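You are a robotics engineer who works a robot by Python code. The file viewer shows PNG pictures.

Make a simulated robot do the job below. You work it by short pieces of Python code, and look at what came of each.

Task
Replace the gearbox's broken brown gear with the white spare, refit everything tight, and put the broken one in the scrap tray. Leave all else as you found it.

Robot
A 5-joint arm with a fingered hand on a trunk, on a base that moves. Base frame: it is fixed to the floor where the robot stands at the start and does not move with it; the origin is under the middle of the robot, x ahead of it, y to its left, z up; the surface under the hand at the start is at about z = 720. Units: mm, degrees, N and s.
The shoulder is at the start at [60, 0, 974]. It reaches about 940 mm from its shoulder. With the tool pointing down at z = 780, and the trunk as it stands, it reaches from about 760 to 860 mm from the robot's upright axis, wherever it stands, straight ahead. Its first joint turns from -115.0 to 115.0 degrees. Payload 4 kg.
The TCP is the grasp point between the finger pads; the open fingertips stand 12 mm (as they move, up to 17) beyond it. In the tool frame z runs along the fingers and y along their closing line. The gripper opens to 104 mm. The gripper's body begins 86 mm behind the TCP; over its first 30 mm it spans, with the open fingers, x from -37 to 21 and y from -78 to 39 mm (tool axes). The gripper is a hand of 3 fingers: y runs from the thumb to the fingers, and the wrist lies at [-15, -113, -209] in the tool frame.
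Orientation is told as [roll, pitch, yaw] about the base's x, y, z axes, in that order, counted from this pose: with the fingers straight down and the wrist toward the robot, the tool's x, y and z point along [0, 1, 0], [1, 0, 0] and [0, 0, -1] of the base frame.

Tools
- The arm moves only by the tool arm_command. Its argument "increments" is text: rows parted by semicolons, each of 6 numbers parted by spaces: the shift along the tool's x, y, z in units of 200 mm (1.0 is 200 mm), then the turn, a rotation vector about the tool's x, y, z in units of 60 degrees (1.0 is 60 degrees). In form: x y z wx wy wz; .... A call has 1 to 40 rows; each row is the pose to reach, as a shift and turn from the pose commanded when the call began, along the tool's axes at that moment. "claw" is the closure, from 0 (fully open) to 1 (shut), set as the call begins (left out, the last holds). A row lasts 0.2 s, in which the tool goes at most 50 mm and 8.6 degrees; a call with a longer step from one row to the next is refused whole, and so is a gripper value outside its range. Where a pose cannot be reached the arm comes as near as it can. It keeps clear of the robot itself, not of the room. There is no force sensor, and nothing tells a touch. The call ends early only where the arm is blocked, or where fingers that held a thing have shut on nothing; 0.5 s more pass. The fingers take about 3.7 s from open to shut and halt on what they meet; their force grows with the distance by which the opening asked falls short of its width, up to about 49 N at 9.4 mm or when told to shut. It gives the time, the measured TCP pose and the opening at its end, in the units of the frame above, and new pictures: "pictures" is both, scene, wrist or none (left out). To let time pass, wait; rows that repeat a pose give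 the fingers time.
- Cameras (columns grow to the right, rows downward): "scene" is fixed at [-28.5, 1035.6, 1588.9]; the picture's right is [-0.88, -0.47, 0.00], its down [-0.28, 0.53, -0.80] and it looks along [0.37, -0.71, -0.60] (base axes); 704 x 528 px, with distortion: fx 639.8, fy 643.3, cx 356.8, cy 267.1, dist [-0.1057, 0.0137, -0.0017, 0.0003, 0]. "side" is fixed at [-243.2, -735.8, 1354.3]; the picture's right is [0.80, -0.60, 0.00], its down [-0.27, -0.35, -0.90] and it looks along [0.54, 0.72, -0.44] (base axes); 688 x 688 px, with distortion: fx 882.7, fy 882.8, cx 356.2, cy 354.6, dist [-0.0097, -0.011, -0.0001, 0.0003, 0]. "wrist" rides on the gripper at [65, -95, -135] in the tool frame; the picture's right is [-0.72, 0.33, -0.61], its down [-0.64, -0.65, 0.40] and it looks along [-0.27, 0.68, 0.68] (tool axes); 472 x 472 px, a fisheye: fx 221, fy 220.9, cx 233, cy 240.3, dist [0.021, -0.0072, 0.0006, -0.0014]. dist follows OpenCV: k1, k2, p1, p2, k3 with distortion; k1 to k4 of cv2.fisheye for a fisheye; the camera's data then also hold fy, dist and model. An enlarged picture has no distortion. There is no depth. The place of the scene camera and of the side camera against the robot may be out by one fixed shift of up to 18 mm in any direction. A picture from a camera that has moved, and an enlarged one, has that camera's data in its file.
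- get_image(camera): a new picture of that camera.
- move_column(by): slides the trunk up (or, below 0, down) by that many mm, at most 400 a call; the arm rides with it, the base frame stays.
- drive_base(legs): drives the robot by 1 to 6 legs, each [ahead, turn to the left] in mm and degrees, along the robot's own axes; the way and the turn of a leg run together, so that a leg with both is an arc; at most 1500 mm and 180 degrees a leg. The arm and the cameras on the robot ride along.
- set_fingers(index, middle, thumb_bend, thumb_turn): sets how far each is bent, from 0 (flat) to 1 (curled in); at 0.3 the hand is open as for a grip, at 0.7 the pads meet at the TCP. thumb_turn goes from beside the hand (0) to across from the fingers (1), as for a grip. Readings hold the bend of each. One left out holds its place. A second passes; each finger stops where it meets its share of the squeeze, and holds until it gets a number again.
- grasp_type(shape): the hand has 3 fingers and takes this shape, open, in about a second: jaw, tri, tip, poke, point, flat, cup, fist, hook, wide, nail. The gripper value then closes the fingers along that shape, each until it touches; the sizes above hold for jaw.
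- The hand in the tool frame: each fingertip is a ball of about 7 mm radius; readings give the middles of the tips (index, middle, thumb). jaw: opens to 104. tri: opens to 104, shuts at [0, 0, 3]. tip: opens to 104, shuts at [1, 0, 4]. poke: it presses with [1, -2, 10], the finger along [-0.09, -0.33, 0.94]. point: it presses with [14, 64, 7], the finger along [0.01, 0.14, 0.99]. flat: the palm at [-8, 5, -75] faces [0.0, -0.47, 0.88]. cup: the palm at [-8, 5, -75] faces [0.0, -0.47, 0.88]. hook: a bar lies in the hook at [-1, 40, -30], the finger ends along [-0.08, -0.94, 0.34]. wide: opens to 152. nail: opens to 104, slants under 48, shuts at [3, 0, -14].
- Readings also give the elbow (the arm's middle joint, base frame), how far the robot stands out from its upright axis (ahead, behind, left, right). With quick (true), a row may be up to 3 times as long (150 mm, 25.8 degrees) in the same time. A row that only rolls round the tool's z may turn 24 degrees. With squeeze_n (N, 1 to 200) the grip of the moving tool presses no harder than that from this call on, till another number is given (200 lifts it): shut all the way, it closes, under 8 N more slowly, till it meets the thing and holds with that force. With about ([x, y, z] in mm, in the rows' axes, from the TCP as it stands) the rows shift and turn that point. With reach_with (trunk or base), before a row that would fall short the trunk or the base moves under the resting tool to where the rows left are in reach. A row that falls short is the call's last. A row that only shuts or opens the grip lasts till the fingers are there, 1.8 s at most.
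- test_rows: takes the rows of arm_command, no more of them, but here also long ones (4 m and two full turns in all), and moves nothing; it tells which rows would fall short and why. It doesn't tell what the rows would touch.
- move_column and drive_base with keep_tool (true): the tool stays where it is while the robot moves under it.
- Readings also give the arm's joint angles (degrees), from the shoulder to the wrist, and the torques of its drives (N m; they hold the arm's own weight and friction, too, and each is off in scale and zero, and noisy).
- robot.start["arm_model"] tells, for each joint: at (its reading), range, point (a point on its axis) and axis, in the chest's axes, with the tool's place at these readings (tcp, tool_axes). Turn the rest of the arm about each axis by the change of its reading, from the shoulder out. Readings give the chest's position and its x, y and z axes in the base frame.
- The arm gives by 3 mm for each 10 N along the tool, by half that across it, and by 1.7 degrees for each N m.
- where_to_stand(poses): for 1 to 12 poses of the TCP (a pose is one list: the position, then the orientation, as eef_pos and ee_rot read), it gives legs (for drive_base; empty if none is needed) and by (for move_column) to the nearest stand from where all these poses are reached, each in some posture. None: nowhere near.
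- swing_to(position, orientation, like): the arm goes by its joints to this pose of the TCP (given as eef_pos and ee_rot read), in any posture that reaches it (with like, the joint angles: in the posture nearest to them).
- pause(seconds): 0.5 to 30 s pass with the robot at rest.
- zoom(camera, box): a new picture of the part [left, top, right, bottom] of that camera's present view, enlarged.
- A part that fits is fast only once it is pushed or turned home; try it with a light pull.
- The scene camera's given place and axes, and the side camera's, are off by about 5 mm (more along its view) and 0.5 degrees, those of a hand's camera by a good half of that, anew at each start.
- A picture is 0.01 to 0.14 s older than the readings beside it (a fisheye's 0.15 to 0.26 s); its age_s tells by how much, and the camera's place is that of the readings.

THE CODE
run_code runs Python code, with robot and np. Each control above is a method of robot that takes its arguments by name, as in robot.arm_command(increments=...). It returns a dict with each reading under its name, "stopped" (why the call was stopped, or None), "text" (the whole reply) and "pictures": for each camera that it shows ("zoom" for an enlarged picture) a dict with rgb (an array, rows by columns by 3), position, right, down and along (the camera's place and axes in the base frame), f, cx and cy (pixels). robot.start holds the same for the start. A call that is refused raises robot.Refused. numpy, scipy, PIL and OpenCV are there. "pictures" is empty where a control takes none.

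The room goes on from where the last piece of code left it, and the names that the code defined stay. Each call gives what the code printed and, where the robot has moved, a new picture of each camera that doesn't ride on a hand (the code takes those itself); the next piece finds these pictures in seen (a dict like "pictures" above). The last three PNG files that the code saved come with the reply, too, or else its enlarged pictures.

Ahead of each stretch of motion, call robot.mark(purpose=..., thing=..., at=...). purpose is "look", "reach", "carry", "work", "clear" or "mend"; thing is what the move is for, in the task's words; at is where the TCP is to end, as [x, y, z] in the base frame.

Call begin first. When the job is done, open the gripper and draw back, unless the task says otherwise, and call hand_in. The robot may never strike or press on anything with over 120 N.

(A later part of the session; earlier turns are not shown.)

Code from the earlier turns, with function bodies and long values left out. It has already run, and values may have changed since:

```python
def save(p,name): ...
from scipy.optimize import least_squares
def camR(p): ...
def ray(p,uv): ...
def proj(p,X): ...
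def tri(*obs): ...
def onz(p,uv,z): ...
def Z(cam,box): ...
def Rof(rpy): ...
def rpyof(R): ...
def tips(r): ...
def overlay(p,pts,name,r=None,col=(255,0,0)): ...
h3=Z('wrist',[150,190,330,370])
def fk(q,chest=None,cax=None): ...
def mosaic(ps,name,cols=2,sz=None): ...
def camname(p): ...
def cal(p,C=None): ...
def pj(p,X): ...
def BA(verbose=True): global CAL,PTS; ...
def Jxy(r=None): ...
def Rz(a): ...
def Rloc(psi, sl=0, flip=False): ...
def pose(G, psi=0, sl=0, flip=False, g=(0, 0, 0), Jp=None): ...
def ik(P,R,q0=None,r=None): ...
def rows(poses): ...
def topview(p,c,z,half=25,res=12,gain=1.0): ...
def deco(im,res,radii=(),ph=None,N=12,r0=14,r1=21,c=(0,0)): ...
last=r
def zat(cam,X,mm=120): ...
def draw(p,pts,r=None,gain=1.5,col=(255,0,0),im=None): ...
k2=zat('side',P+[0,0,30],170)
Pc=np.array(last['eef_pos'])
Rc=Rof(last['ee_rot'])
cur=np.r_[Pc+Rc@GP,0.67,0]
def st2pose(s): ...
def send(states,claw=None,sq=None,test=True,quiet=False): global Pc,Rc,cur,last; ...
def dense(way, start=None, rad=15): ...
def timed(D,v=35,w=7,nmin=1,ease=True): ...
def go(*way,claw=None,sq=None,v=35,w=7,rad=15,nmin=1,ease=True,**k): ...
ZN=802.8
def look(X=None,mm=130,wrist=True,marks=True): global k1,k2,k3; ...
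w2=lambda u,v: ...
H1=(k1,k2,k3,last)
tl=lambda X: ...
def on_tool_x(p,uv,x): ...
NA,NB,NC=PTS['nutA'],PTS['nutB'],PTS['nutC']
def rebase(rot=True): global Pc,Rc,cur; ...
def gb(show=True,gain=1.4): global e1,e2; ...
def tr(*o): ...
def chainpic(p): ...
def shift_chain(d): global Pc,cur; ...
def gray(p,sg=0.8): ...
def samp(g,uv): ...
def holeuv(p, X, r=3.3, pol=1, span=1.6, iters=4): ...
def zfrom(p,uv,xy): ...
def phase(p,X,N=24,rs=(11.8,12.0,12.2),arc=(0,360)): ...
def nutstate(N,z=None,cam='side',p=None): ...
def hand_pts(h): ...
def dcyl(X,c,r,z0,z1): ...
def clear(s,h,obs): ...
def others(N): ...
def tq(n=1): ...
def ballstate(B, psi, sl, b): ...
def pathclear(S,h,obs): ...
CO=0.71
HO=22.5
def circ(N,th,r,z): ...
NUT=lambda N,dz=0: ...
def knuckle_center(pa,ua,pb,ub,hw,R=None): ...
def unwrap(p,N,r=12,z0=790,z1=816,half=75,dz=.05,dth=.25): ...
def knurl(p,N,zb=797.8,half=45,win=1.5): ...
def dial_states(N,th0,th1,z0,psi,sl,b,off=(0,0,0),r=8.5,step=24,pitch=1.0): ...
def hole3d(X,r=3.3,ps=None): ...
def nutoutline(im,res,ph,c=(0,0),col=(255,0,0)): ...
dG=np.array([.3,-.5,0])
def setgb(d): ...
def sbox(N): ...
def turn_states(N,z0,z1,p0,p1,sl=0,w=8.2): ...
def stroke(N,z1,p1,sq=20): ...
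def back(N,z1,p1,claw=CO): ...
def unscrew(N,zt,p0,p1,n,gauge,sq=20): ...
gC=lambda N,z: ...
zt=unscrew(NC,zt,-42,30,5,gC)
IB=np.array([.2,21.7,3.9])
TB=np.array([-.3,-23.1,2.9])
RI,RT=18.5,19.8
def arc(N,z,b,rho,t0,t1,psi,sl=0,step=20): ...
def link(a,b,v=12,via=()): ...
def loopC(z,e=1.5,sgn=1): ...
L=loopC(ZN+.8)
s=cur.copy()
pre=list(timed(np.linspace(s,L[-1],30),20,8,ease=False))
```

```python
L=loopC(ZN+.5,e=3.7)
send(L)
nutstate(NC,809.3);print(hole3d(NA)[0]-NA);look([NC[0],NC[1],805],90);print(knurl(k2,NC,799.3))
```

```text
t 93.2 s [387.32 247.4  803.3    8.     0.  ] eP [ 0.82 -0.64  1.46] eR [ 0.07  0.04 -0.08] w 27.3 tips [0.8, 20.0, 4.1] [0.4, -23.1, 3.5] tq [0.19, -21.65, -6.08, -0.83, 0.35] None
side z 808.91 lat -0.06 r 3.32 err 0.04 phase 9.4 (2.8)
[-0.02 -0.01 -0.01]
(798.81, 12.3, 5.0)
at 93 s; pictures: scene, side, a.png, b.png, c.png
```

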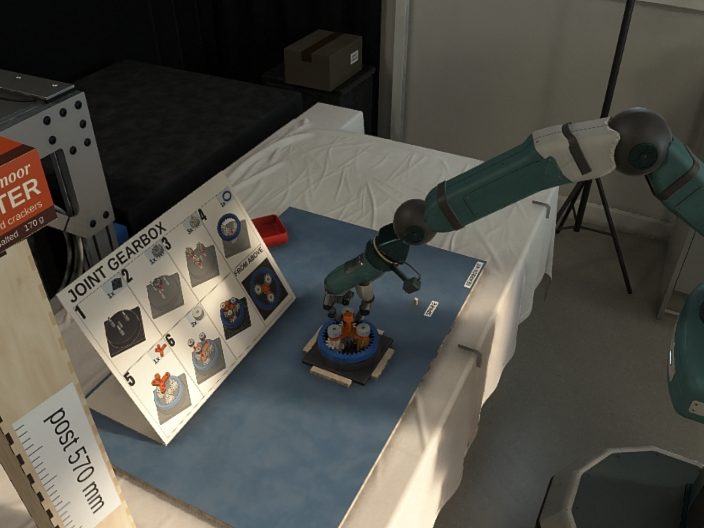

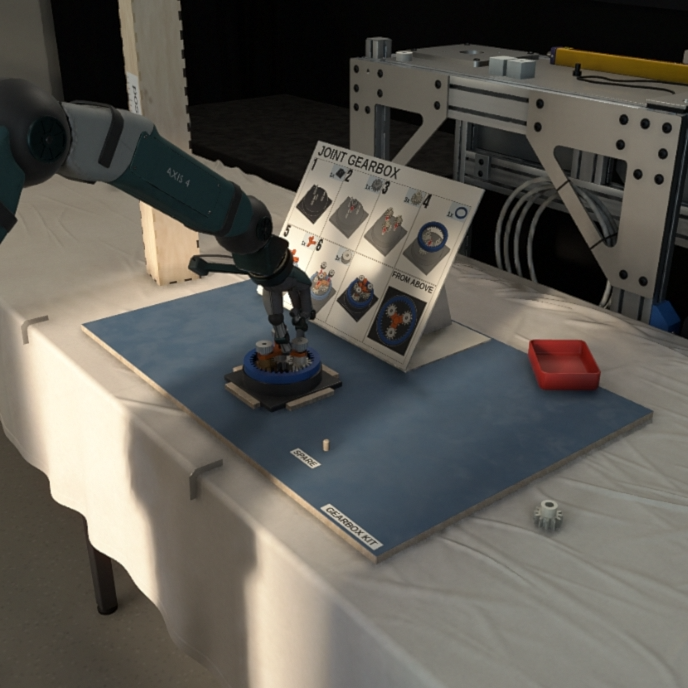

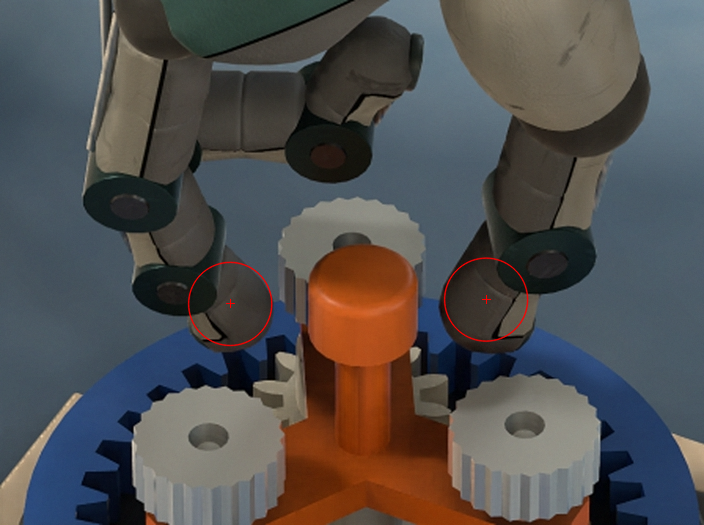

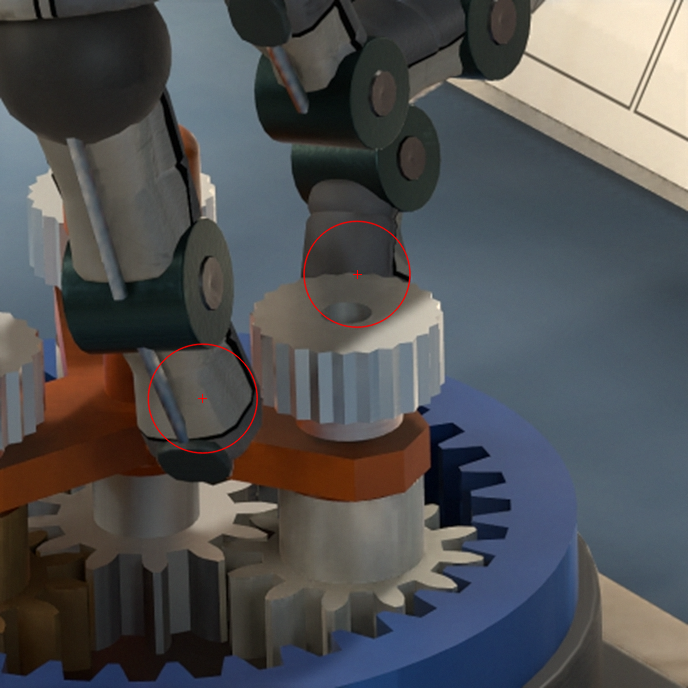

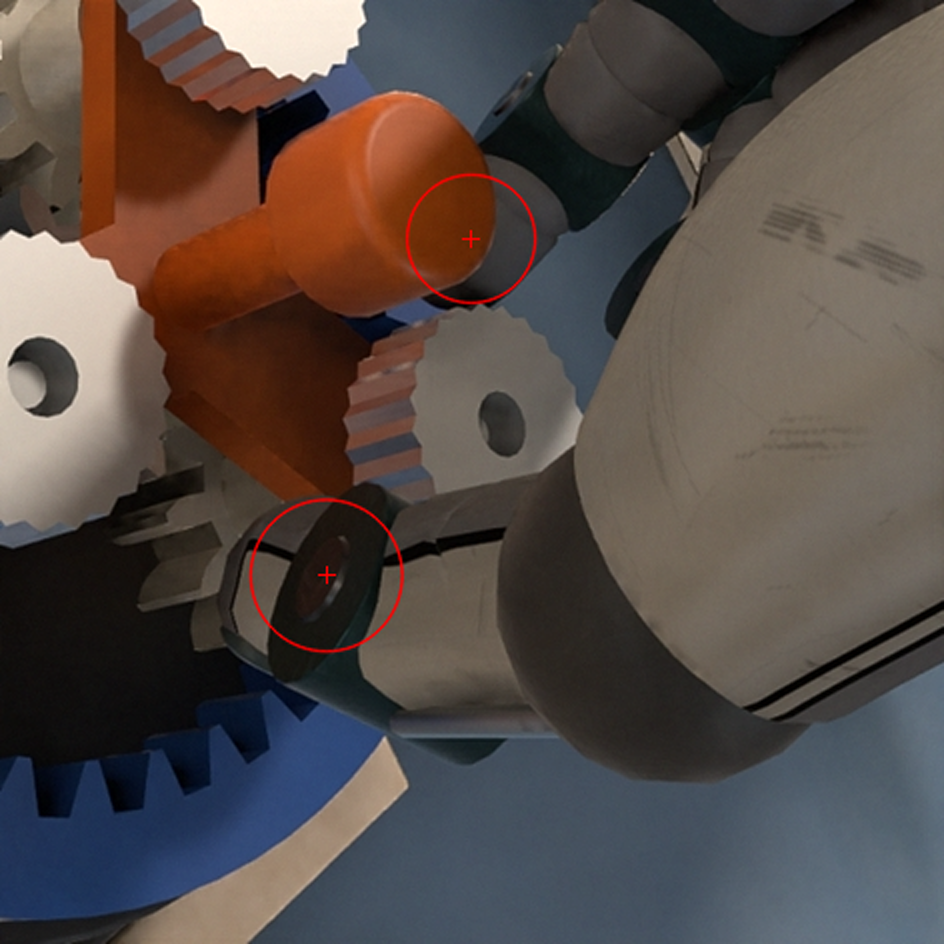

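```python
dz=1.11
S=timed(dense([[NC[0],NC[1],ZN+dz-.7,0],[NC[0],NC[1],ZN+dz-.7,-42]],rad=0),20,8.2);print(pathclear(S,HO,NUT(NC,dz)))
send(S)
stroke(NC,ZN+dz+1.8,30,sq=20)
nutstate(NC,809.5);look([NC[0],NC[1],805],90)
```

```text
[3.9 3.1 2.7 2.7 2.7 2.7 2.7 2.7 2.7 2.7 2.7 2.7]
t 96.1 s [391.78 239.32 803.21 -42.     0.  ] eP [0.64 0.56 1.41] eR [-0.06 -0.08  0.06] w 28.1 tips [0.0, 22.3, 3.9] [0.4, -23.1, 3.5] tq [0.27, -18.72, -5.39, -1.07, 0.21] None
t 100.2 s [391.78 239.32 805.71  30.     0.  ] eP [-0.82  3.5  10.2 ] eR [ 0.33 -0.54  0.12] w 3.1 tips [0.4, 12.8, 5.4] [3.5, 5.5, -1.2] tq [5.4, -9.82, -0.01, 1.26, 0.04] None
side z 808.76 lat -0.16 r 3.27 err 0.02 phase 12.6 (4.3)
at 100 s; pictures: scene, side, a.png, b.png, c.png
```

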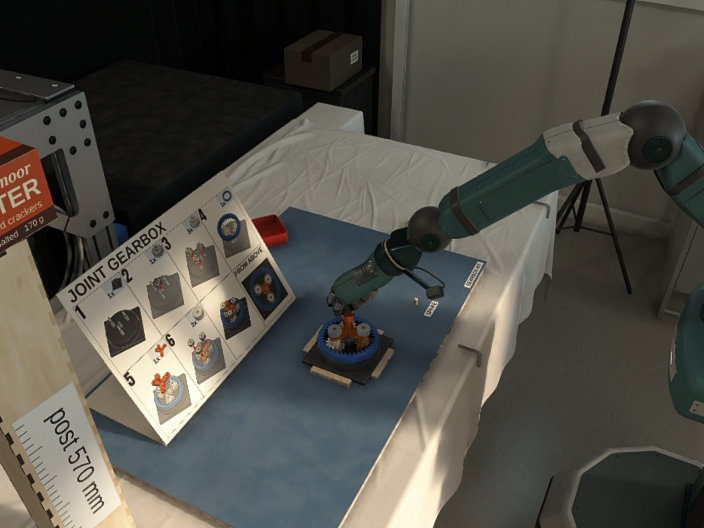

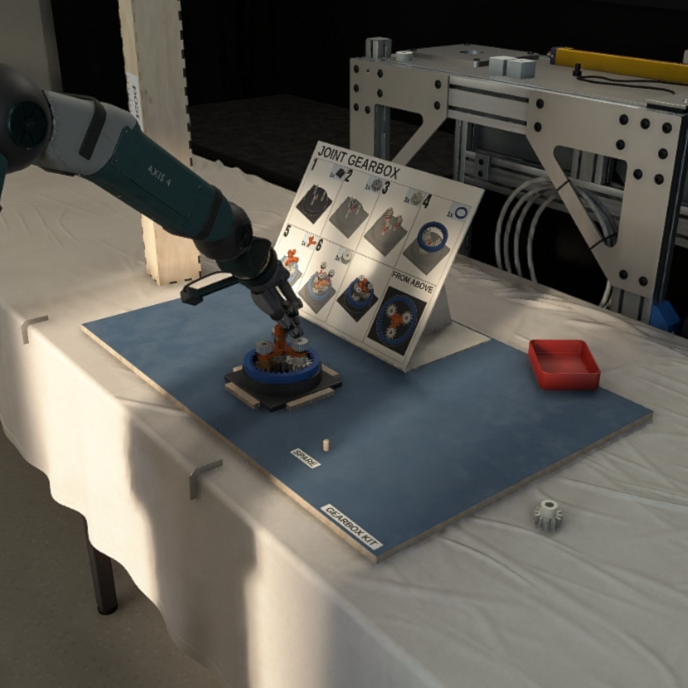

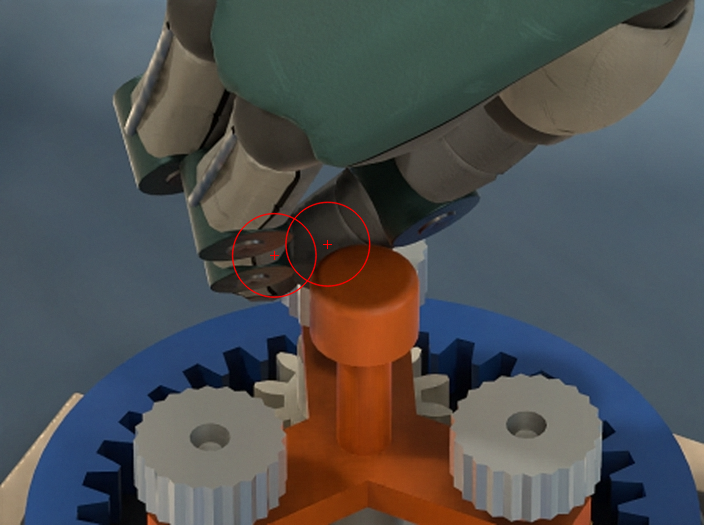

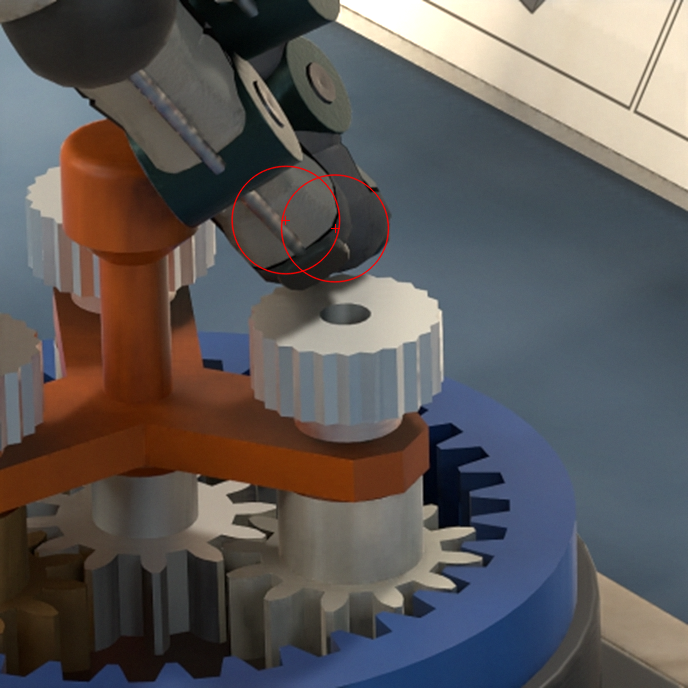

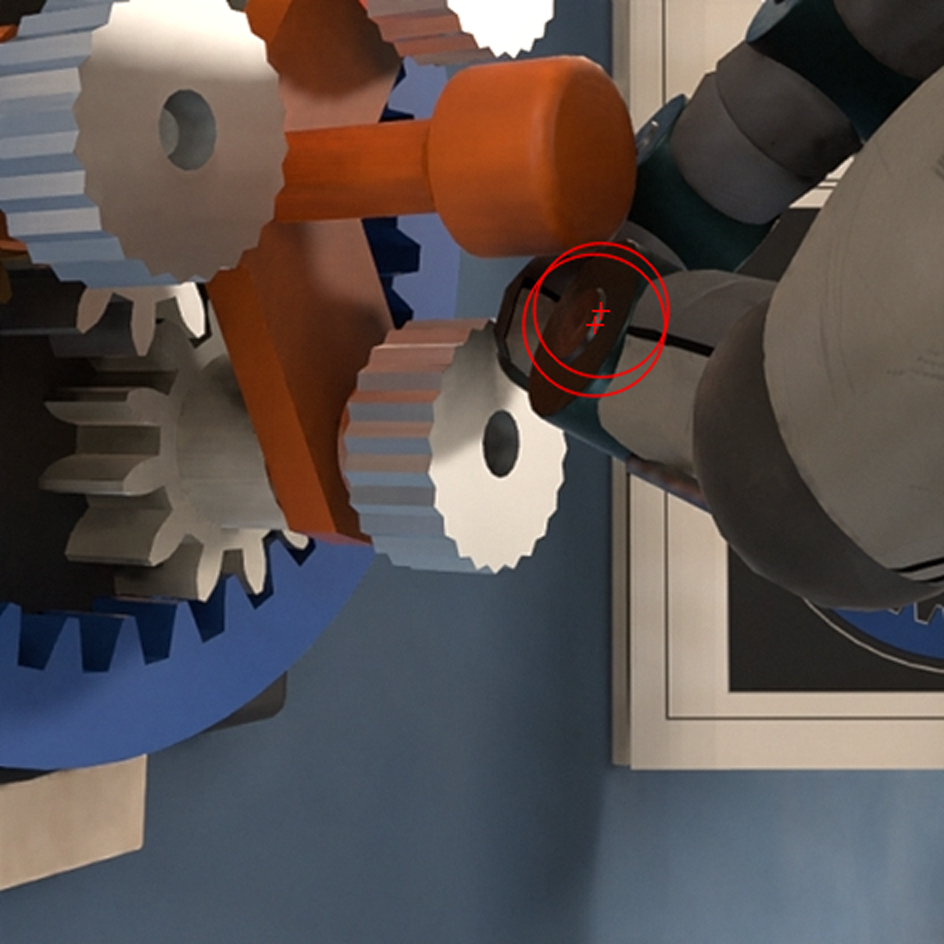

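```python
robot.mark(purpose='mend',thing='gearbox nut',at=[391.8,239.3,820])
s1=cur+[0,2,13,0,0]
S=[cur+[0,1,7,0,0],s1]+list(timed(dense([[NC[0],NC[1],819,-30],[NC[0],NC[1],818,-38]],start=s1,rad=0),20,8.2))
send(S,claw=CO)
dA=hole3d(NA)[0]-NA;print(dA);nutstate(NC+dA,808.9)
look([NC[0],NC[1],812],90)
```

```text
t 103.9 s [391.78 239.32 818.   -38.     0.  ] eP [ 0.28 -0.21  1.38] eR [-0.04 -0.2  -0.03] w 29.0 tips [1.3, 21.2, 3.5] [-0.1, -23.7, 3.2] tq [0.2, -18.58, -5.89, -0.91, 0.16] None
[-0.25 -0.12 -0.02]
side z 808.95 lat -0.10 r 3.29 err 0.02 phase 11.9 (9.3)
at 104 s; pictures: scene, side, a.png, b.png, c.png
```

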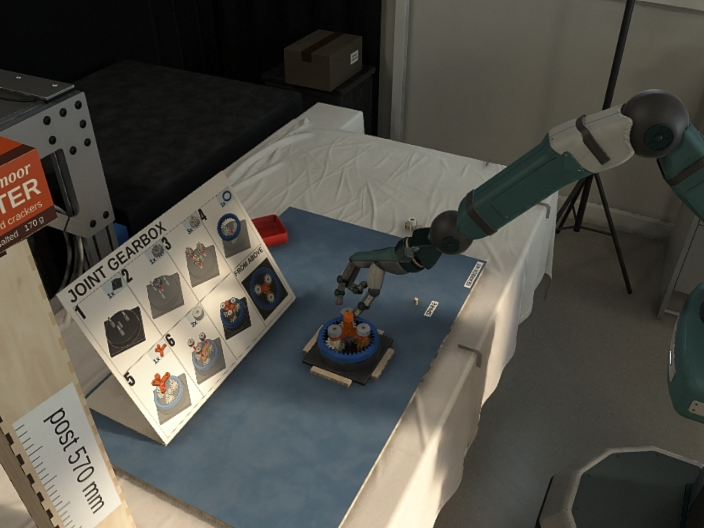

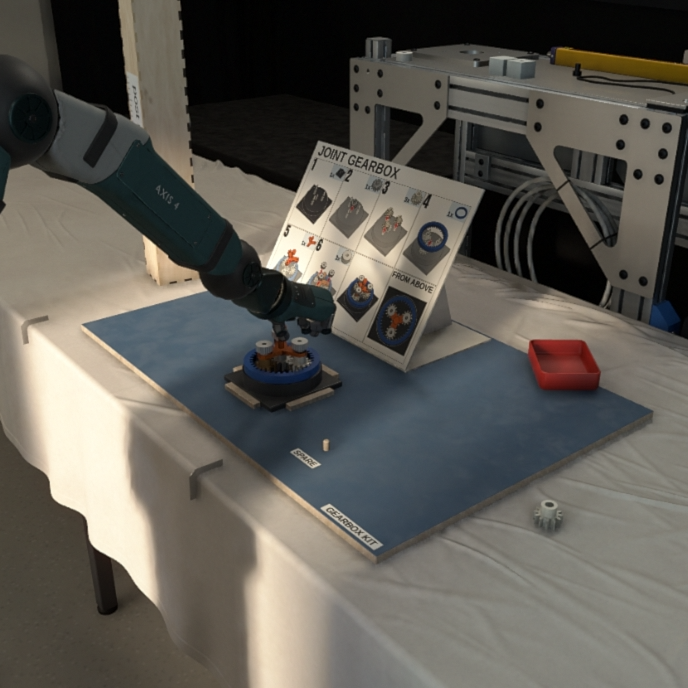

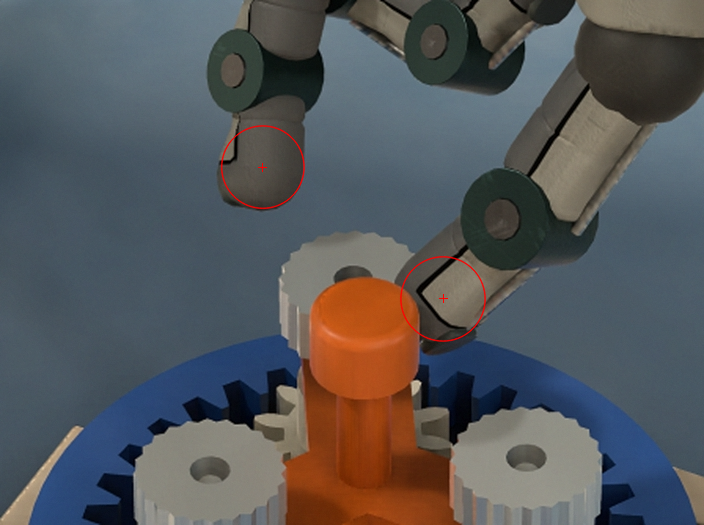

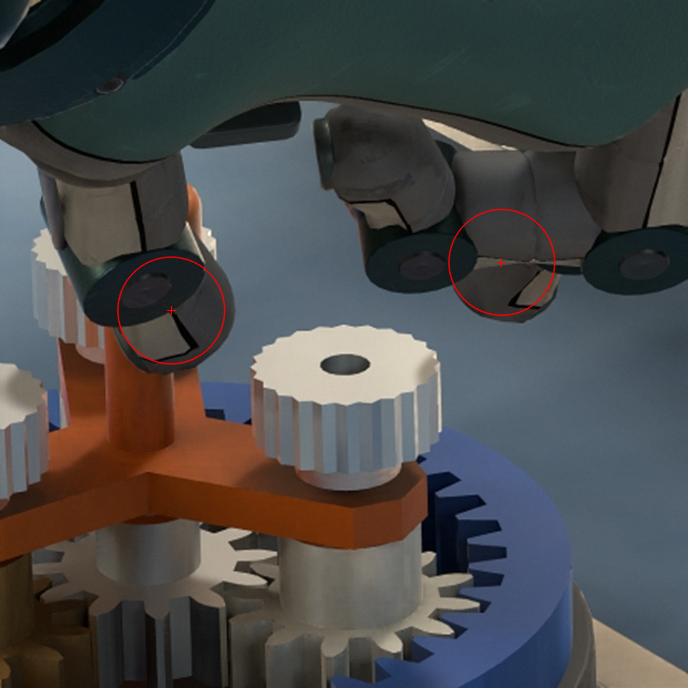

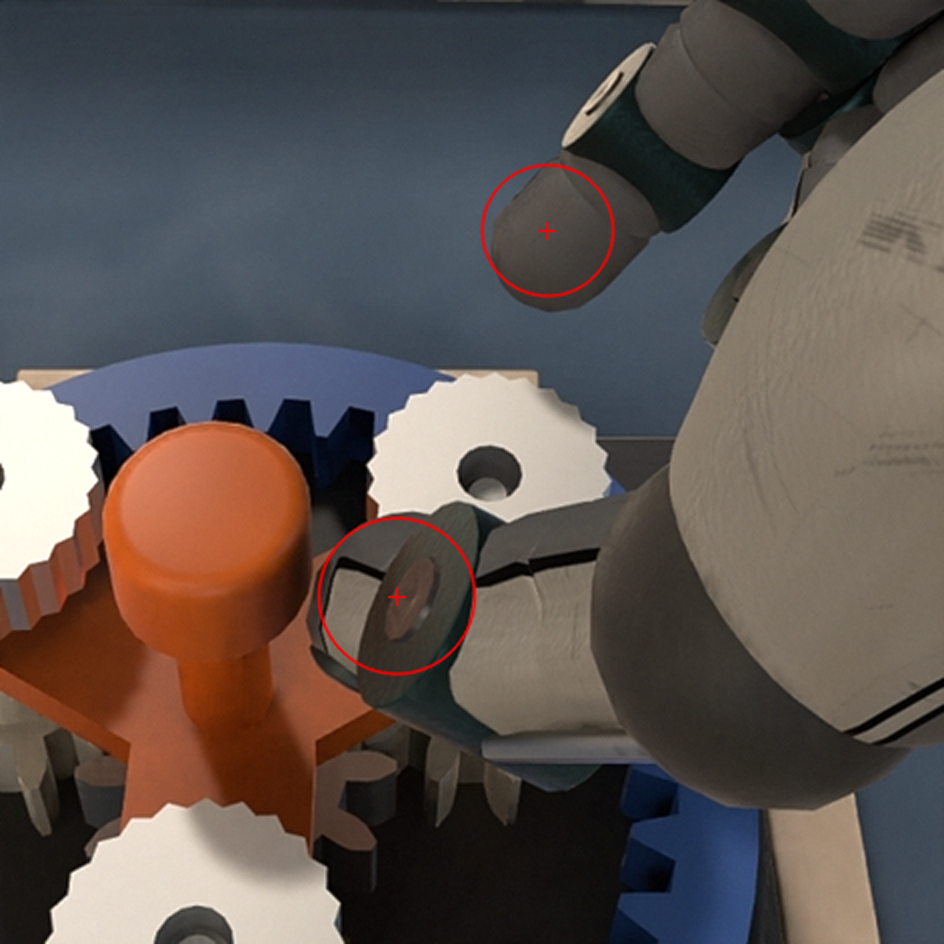

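```python
dG=dG+[-.25,-.12,0];setgb(dG)
shift_chain([.3,-.2,1.0])
def loopC(z,e=7,sgn=1):
    a=arc(NC,z,IB,RI-e,-45,62,8,step=18);b=arc(NC,z,TB,RT-e,180,280,8,step=18)
    a0=arc(NC,z,IB,RI+2,-55,-55,8)[0];b1=arc(NC,z,TB,RT+2,285,285,8)[0]
    c=np.r_[NC[0]-2.5,NC[1]+5,z,8,0]
    L=[c]+link(c,b[0],6)+b+link(b[-1],a[0],11,[b1,a0])+a+link(a[-1],c,6)+[c]
    return L[1:] if sgn>0 else L[::-1][1:]
zt=808.95
L=loopC(zt-5.3)
pre=list(timed(dense([[NC[0],NC[1],812,-10],L[-1]],rad=5),20,8))
print(len(L),pathclear(pre+L,HO,NUT(NC,1.1)),pathclear(pre+L,HO,others(NC)))
robot.mark(purpose='work',thing='gearbox nut',at=[391.5,239.2,807])
send(pre+L)
dA=hole3d(NA)[0]-NA;print(dA);look([NC[0],NC[1],805],90);nutstate(NC+dA,809.3);print(knurl(k2,NC+dA,799.3))
```

```text
23 [ 6.2  5.8  5.1  4.5  3.9  3.5  3.1  3.   3.2  3.2  3.1 -2.5 -7.9 -7.7 -7.5 -7.3 -7.1 -7.  -6.8  2.2  5.3 11.1  5.3  1.7 -7.2 -7.1 -7.1 -7.  -7.
 -7.  -7.  -3.5  0.3  3.1] [ 2.4  3.6  5.6  7.7  9.8 11.9 13.8 15.5 16.1 16.1 14.8 11.7  7.6 11.2 14.4 17.3 19.5 21.2 22.3 31.4 32.8 36.  35.6 31.  23.3 22.9 21.8 20.  17.5
 14.5 11.2 14.4 14.5 14.8]
t 111.2 s [389.03 244.2  803.65   8.     0.  ] eP [ 0.21 -0.75 -0.89] eR [ 0.12 -0.28 -0.09] w 28.9 tips [1.1, 15.6, 2.8] [-0.1, -23.7, 3.2] tq [0.33, -21.58, -5.76, -0.78, 0.34] None
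[-0.01  0.03 -0.01]
side z 809.38 lat -0.05 r 3.33 err 0.03 phase 5.2 (1.2)
(799.24, 8.0, 6.1)
at 111 s; pictures: scene, side, a.png, b.png, c.png
```

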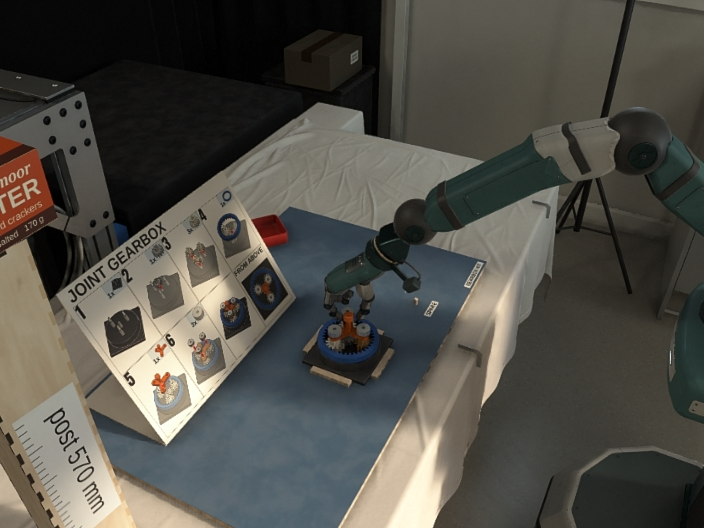

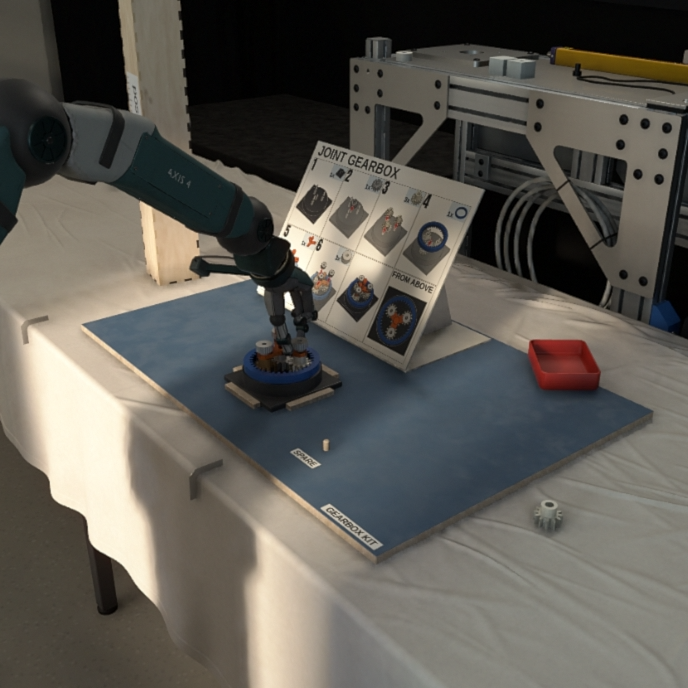

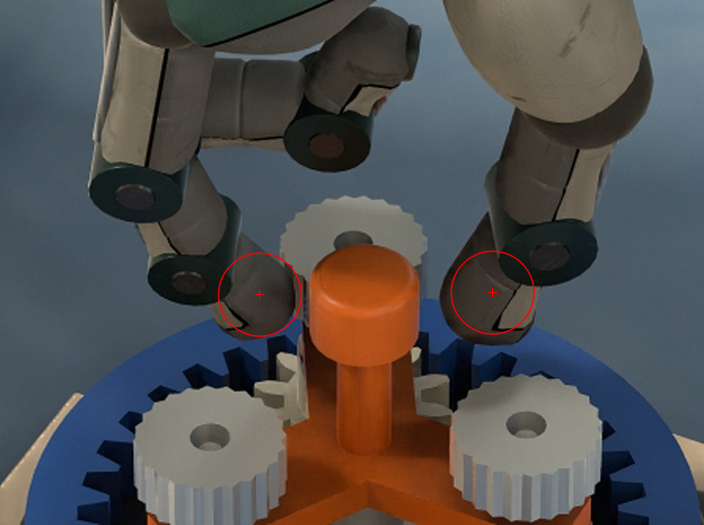

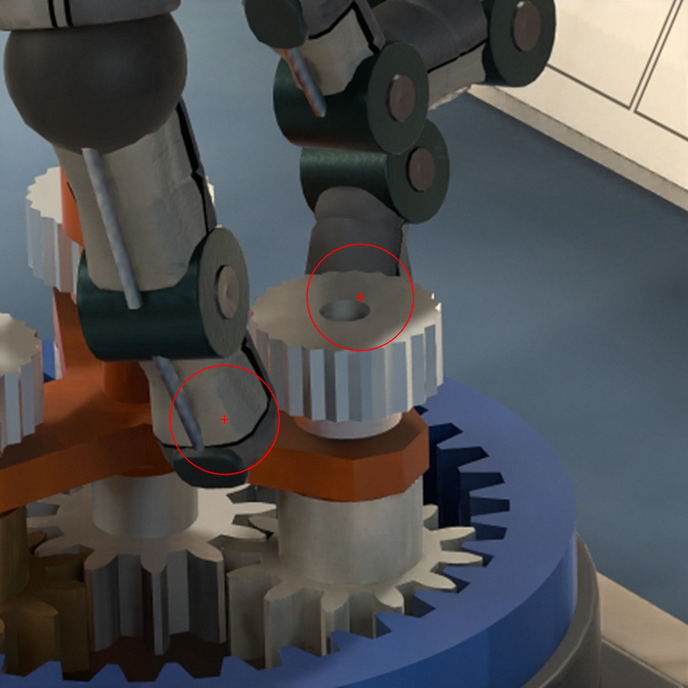

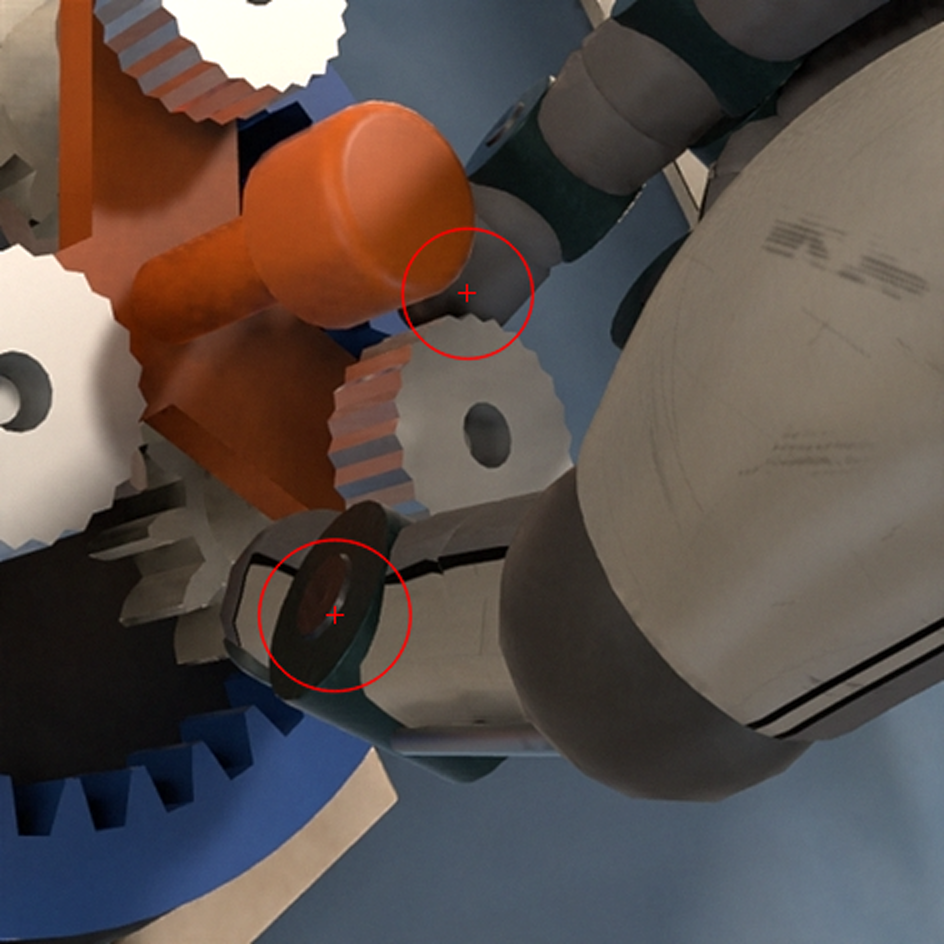

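```python
zt=809.38
print(robot.test_rows(increments='0 0 0 0 0 0')['text'])
send(loopC(zt-5.0,e=8),claw=CO)
dA=hole3d(NA)[0]-NA;print(dA);look([NC[0],NC[1],805],90);nutstate(NC+dA,zt+.5);print(knurl(k2,NC+dA,zt-9.7))
```

```text
every row is in reach
fingertips at the last pose, as now bent (base frame): [[402.0, 253.0, 804.0], [388.0, 240.0, 854.0], [368.0, 234.0, 804.0]]
t 116.5 s [389.03 244.2  804.38   8.     0.  ] eP [-0.59 -0.85 -1.32] eR [-0.11  0.17  0.01] w 28.0 tips [1.1, 15.6, 2.8] [-0.1, -23.7, 3.2] tq [0.42, -20.87, -5.86, -0.33, 0.29] None
[-0.02  0.05  0.  ]
side z 809.94 lat -0.09 r 3.31 err 0.03 phase 8.5 (1.1)
(799.73, 10.7, 5.0)
at 116 s; pictures: scene, side, a.png, b.png, c.png
```

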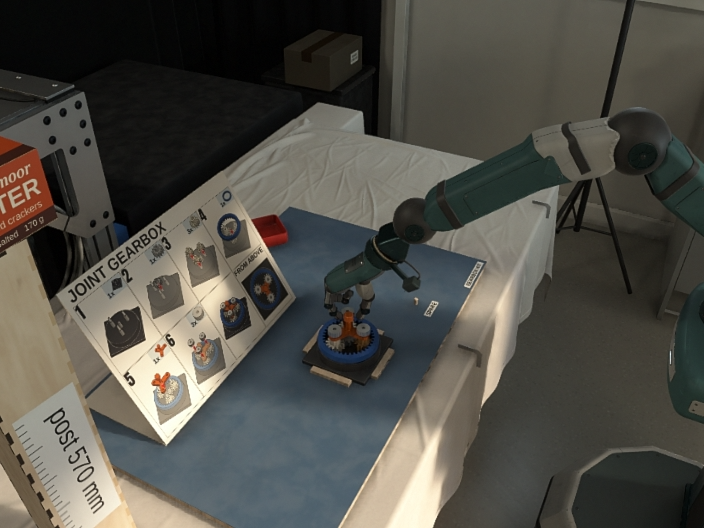

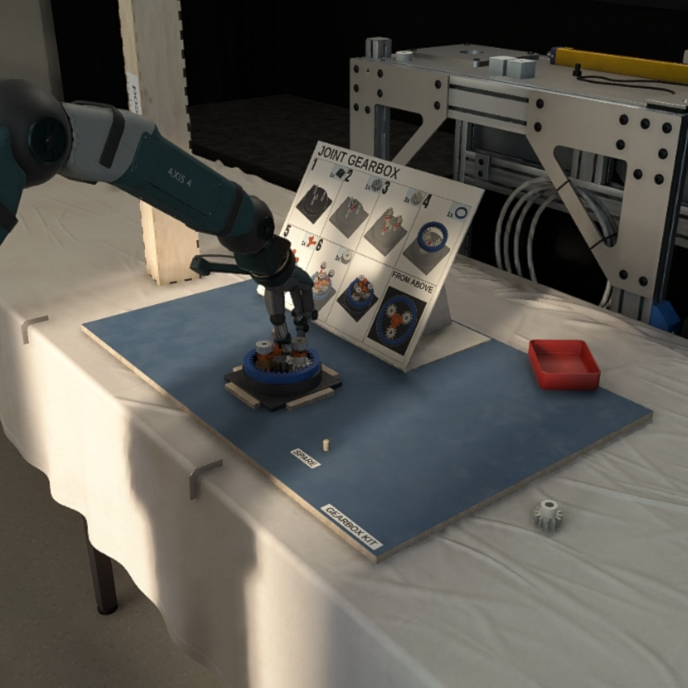

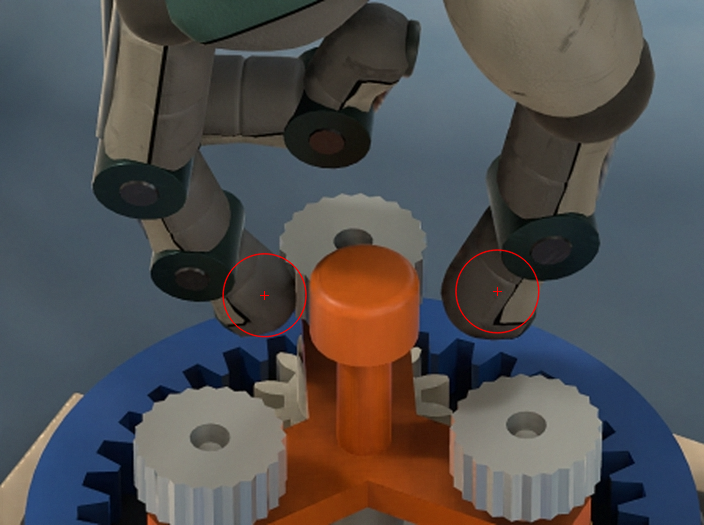

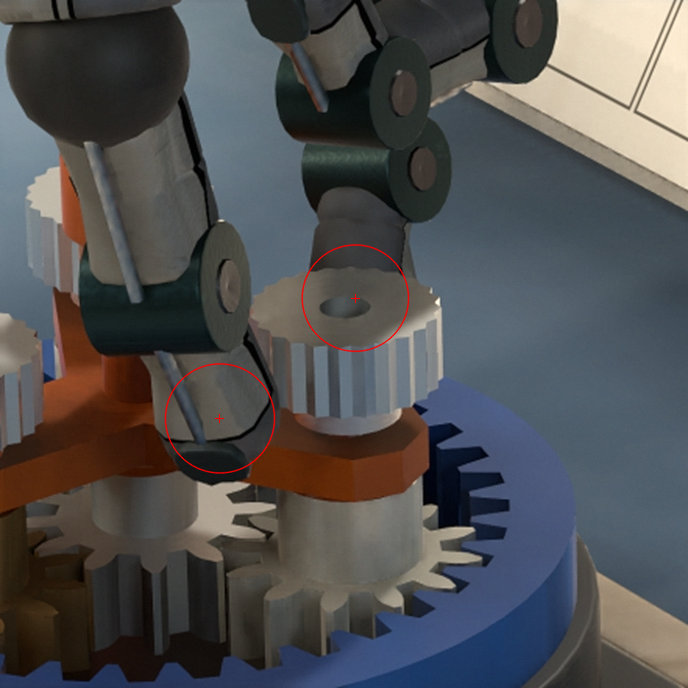

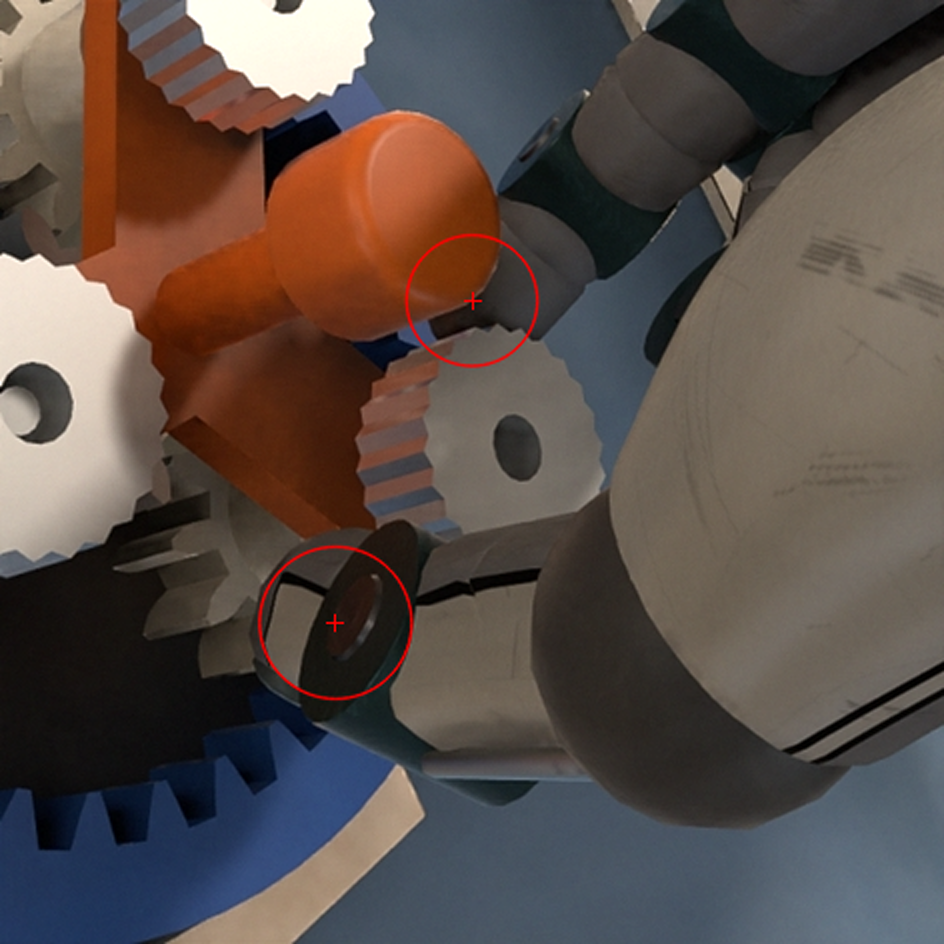

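```python
zt=809.92
for i in range(4):
    send(loopC(zt-5.0,e=8))
    z=nutstate(NC,zt+.4)[0];print(knurl(sbox(NC),NC,zt-9.7),hole3d(NA)[0]-NA);d=z-zt;zt=z
    if d<.3 or d>.9: break
look([NC[0],NC[1],805],90)
```

```text
t 121.8 s [389.03 244.2  804.92   8.     0.  ] eP [-0.59 -0.75 -1.36] eR [ 0.16  0.08 -0.09] w 28.3 tips [-0.2, 16.7, 2.6] [1.2, -22.5, 3.0] tq [0.65, -21.58, -5.53, -0.58, 0.3] None
side z 810.45 lat -0.15 r 3.32 err 0.03 phase 5.9 (1.0)
(800.18, 8.6, 6.1) [-0.02  0.06 -0.  ]
t 127.1 s [389.03 244.2  805.45   8.     0.  ] eP [-0.89 -1.05 -1.89] eR [ 0.07 -0.19 -0.09] w 27.6 tips [0.9, 16.7, 2.5] [-0.4, -23.1, 3.3] tq [0.64, -21.22, -5.55, -0.72, 0.28] None
side z 810.74 lat -0.17 r 3.33 err 0.03 phase 13.5 (0.5)
(800.4, 13.8, 4.5) [-0.02  0.07 -0.  ]
at 127 s; pictures: scene, side, a.png, b.png, c.png
```

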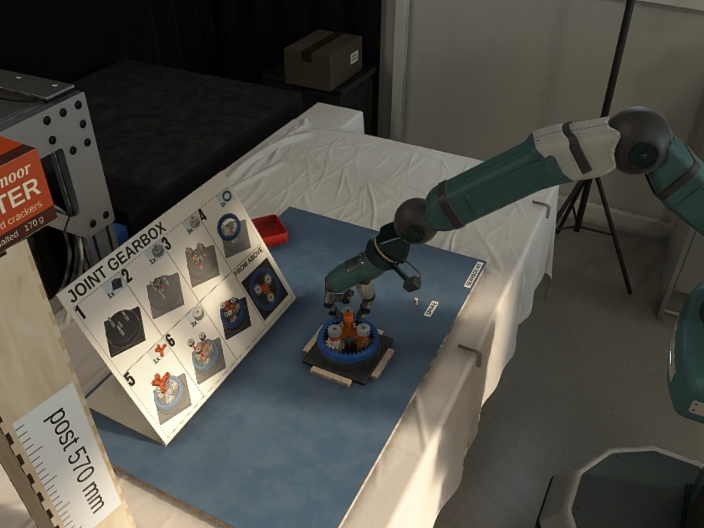

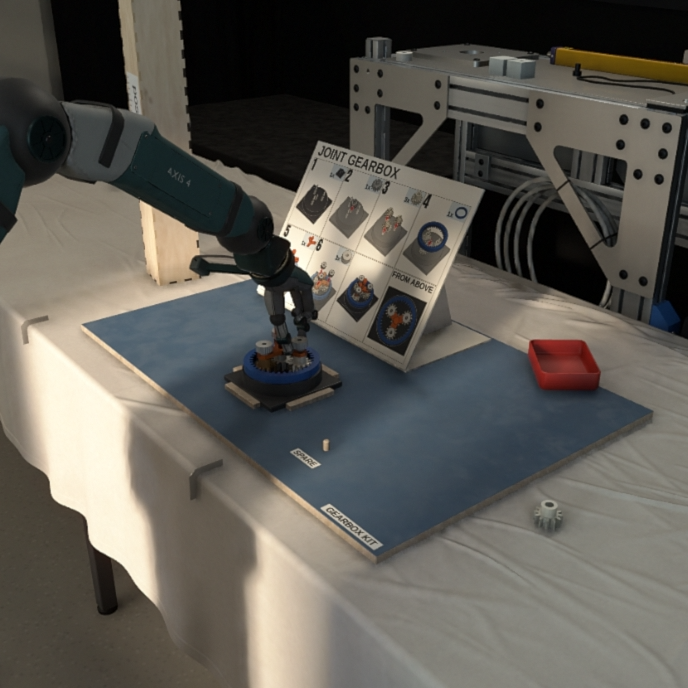

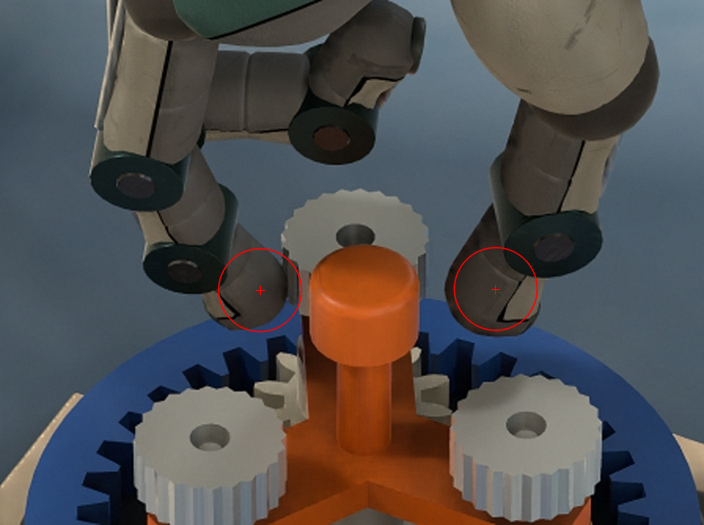

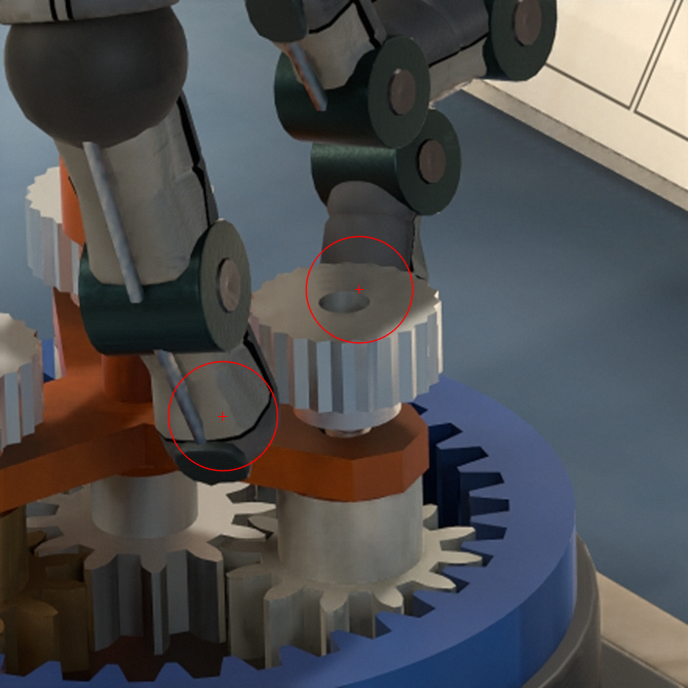

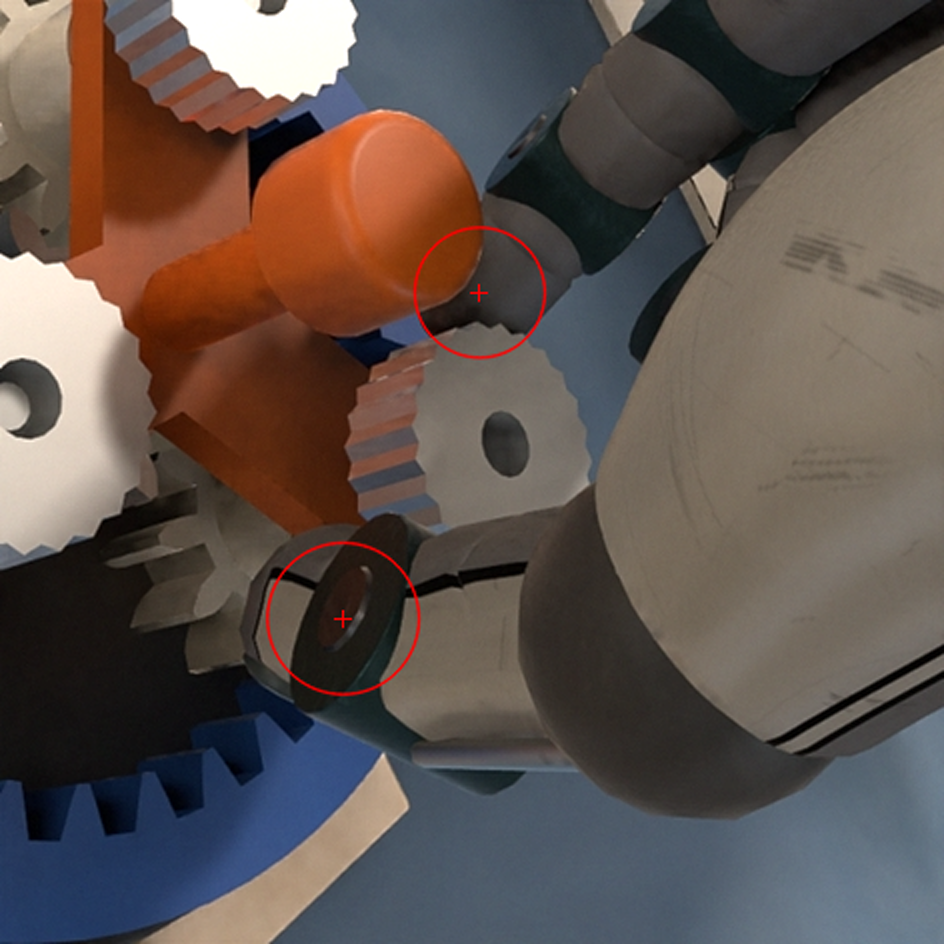

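```python
Rs=[Rof(r_['ee_rot']).T@camR(p).T for p,r_ in ((k3,last),(H1[2],H1[3]),(h3,robot.start))]
U,_,Vt=np.linalg.svd(np.mean(Rs,0));WRT=U@Vt;WPT=np.array([64.1,-92.9,-134.2])
def wpic(p,d=(0,0,0)):
    q=dict(p);q.pop('cal',None);q['position']=Pc+d+Rc@WPT;q['right'],q['down'],q['along']=(Rc@WRT).T;return cal(q)
def wzoom(X,mm=60):
    p=wpic(robot.get_image(camera='wrist')['pictures']['wrist']);u=proj(p,X)[0];h=max(mm/2*221/np.linalg.norm(X-p['position']),39)
    if not(20<u[0]<452 and 20<u[1]<452): return None
    return Z('wrist',[max(u[0]-h,0),max(u[1]-h,0),min(u[0]+h,472),min(u[1]+h,472)])
def coarse(q,X,r=3.3,rng=4,pol=1):
    g=gray(q,1.0);th=np.radians(np.arange(0,360,10));D=np.c_[np.cos(th),np.sin(th),0*th]
    o=np.array([[a,b,0] for a in np.arange(-rng,rng+.1,.25) for b in np.arange(-rng,rng+.1,.25)])
    f=lambda rr:samp(g,pj(q,(X+o[:,None]+rr*D).reshape(-1,3)).reshape(len(o),-1,2))
    sc=np.clip(pol*np.log((f(r+.5)+5)/(f(r-.5)+5)),-.3,.3).mean(1);return X+o[sc.argmax()],sc.max()
def locate(pts,r=3.3,sz=1.5,verbose=True):
    obs=[]
    for X in pts:
        X=np.array(X,float);p=wzoom(X)
        if p is None: continue
        q=wpic(p);X1,sc=coarse(q,X,r);uv,rr,e=holeuv(q,X1,r,span=.8)
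        if verbose: print('  hole',X,'score %.2f r %.2f e %.2f'%(sc,rr,e))
        if sc>.15: obs.append((q,uv,X))
    f=lambda d:np.concatenate([(pj(q,X-d)[0]-uv)/.7 for q,uv,X in obs]+[d/[2,2,sz]])
    s=least_squares(f,np.zeros(3))
    if verbose: print('hand offset',s.x,'res',s.fun)
    return s.x
XC,e=hole3d(NC+[0,0,3]);print(XC-NC,e)
d=locate([NA,NB,XC])
```

```text
[-0.36 -0.24  3.06] [0.01, 0.01]
  hole [345.85 263.98 807.8 ] score 0.27 r 3.34 e 0.02
  hole [390.03 290.98 807.73] score 0.28 r 3.35 e 0.02
  hole [391.17 238.97 810.88] score 0.30 r 3.35 e 0.02
hand offset [-0.38 -1.03 -1.9 ] res [-0.22  0.05  0.31  0.27 -0.14 -0.27 -0.19 -0.51 -1.27]
at 127 s; pictures: 286_zoom.png, 288_zoom.png, 290_zoom.png
```

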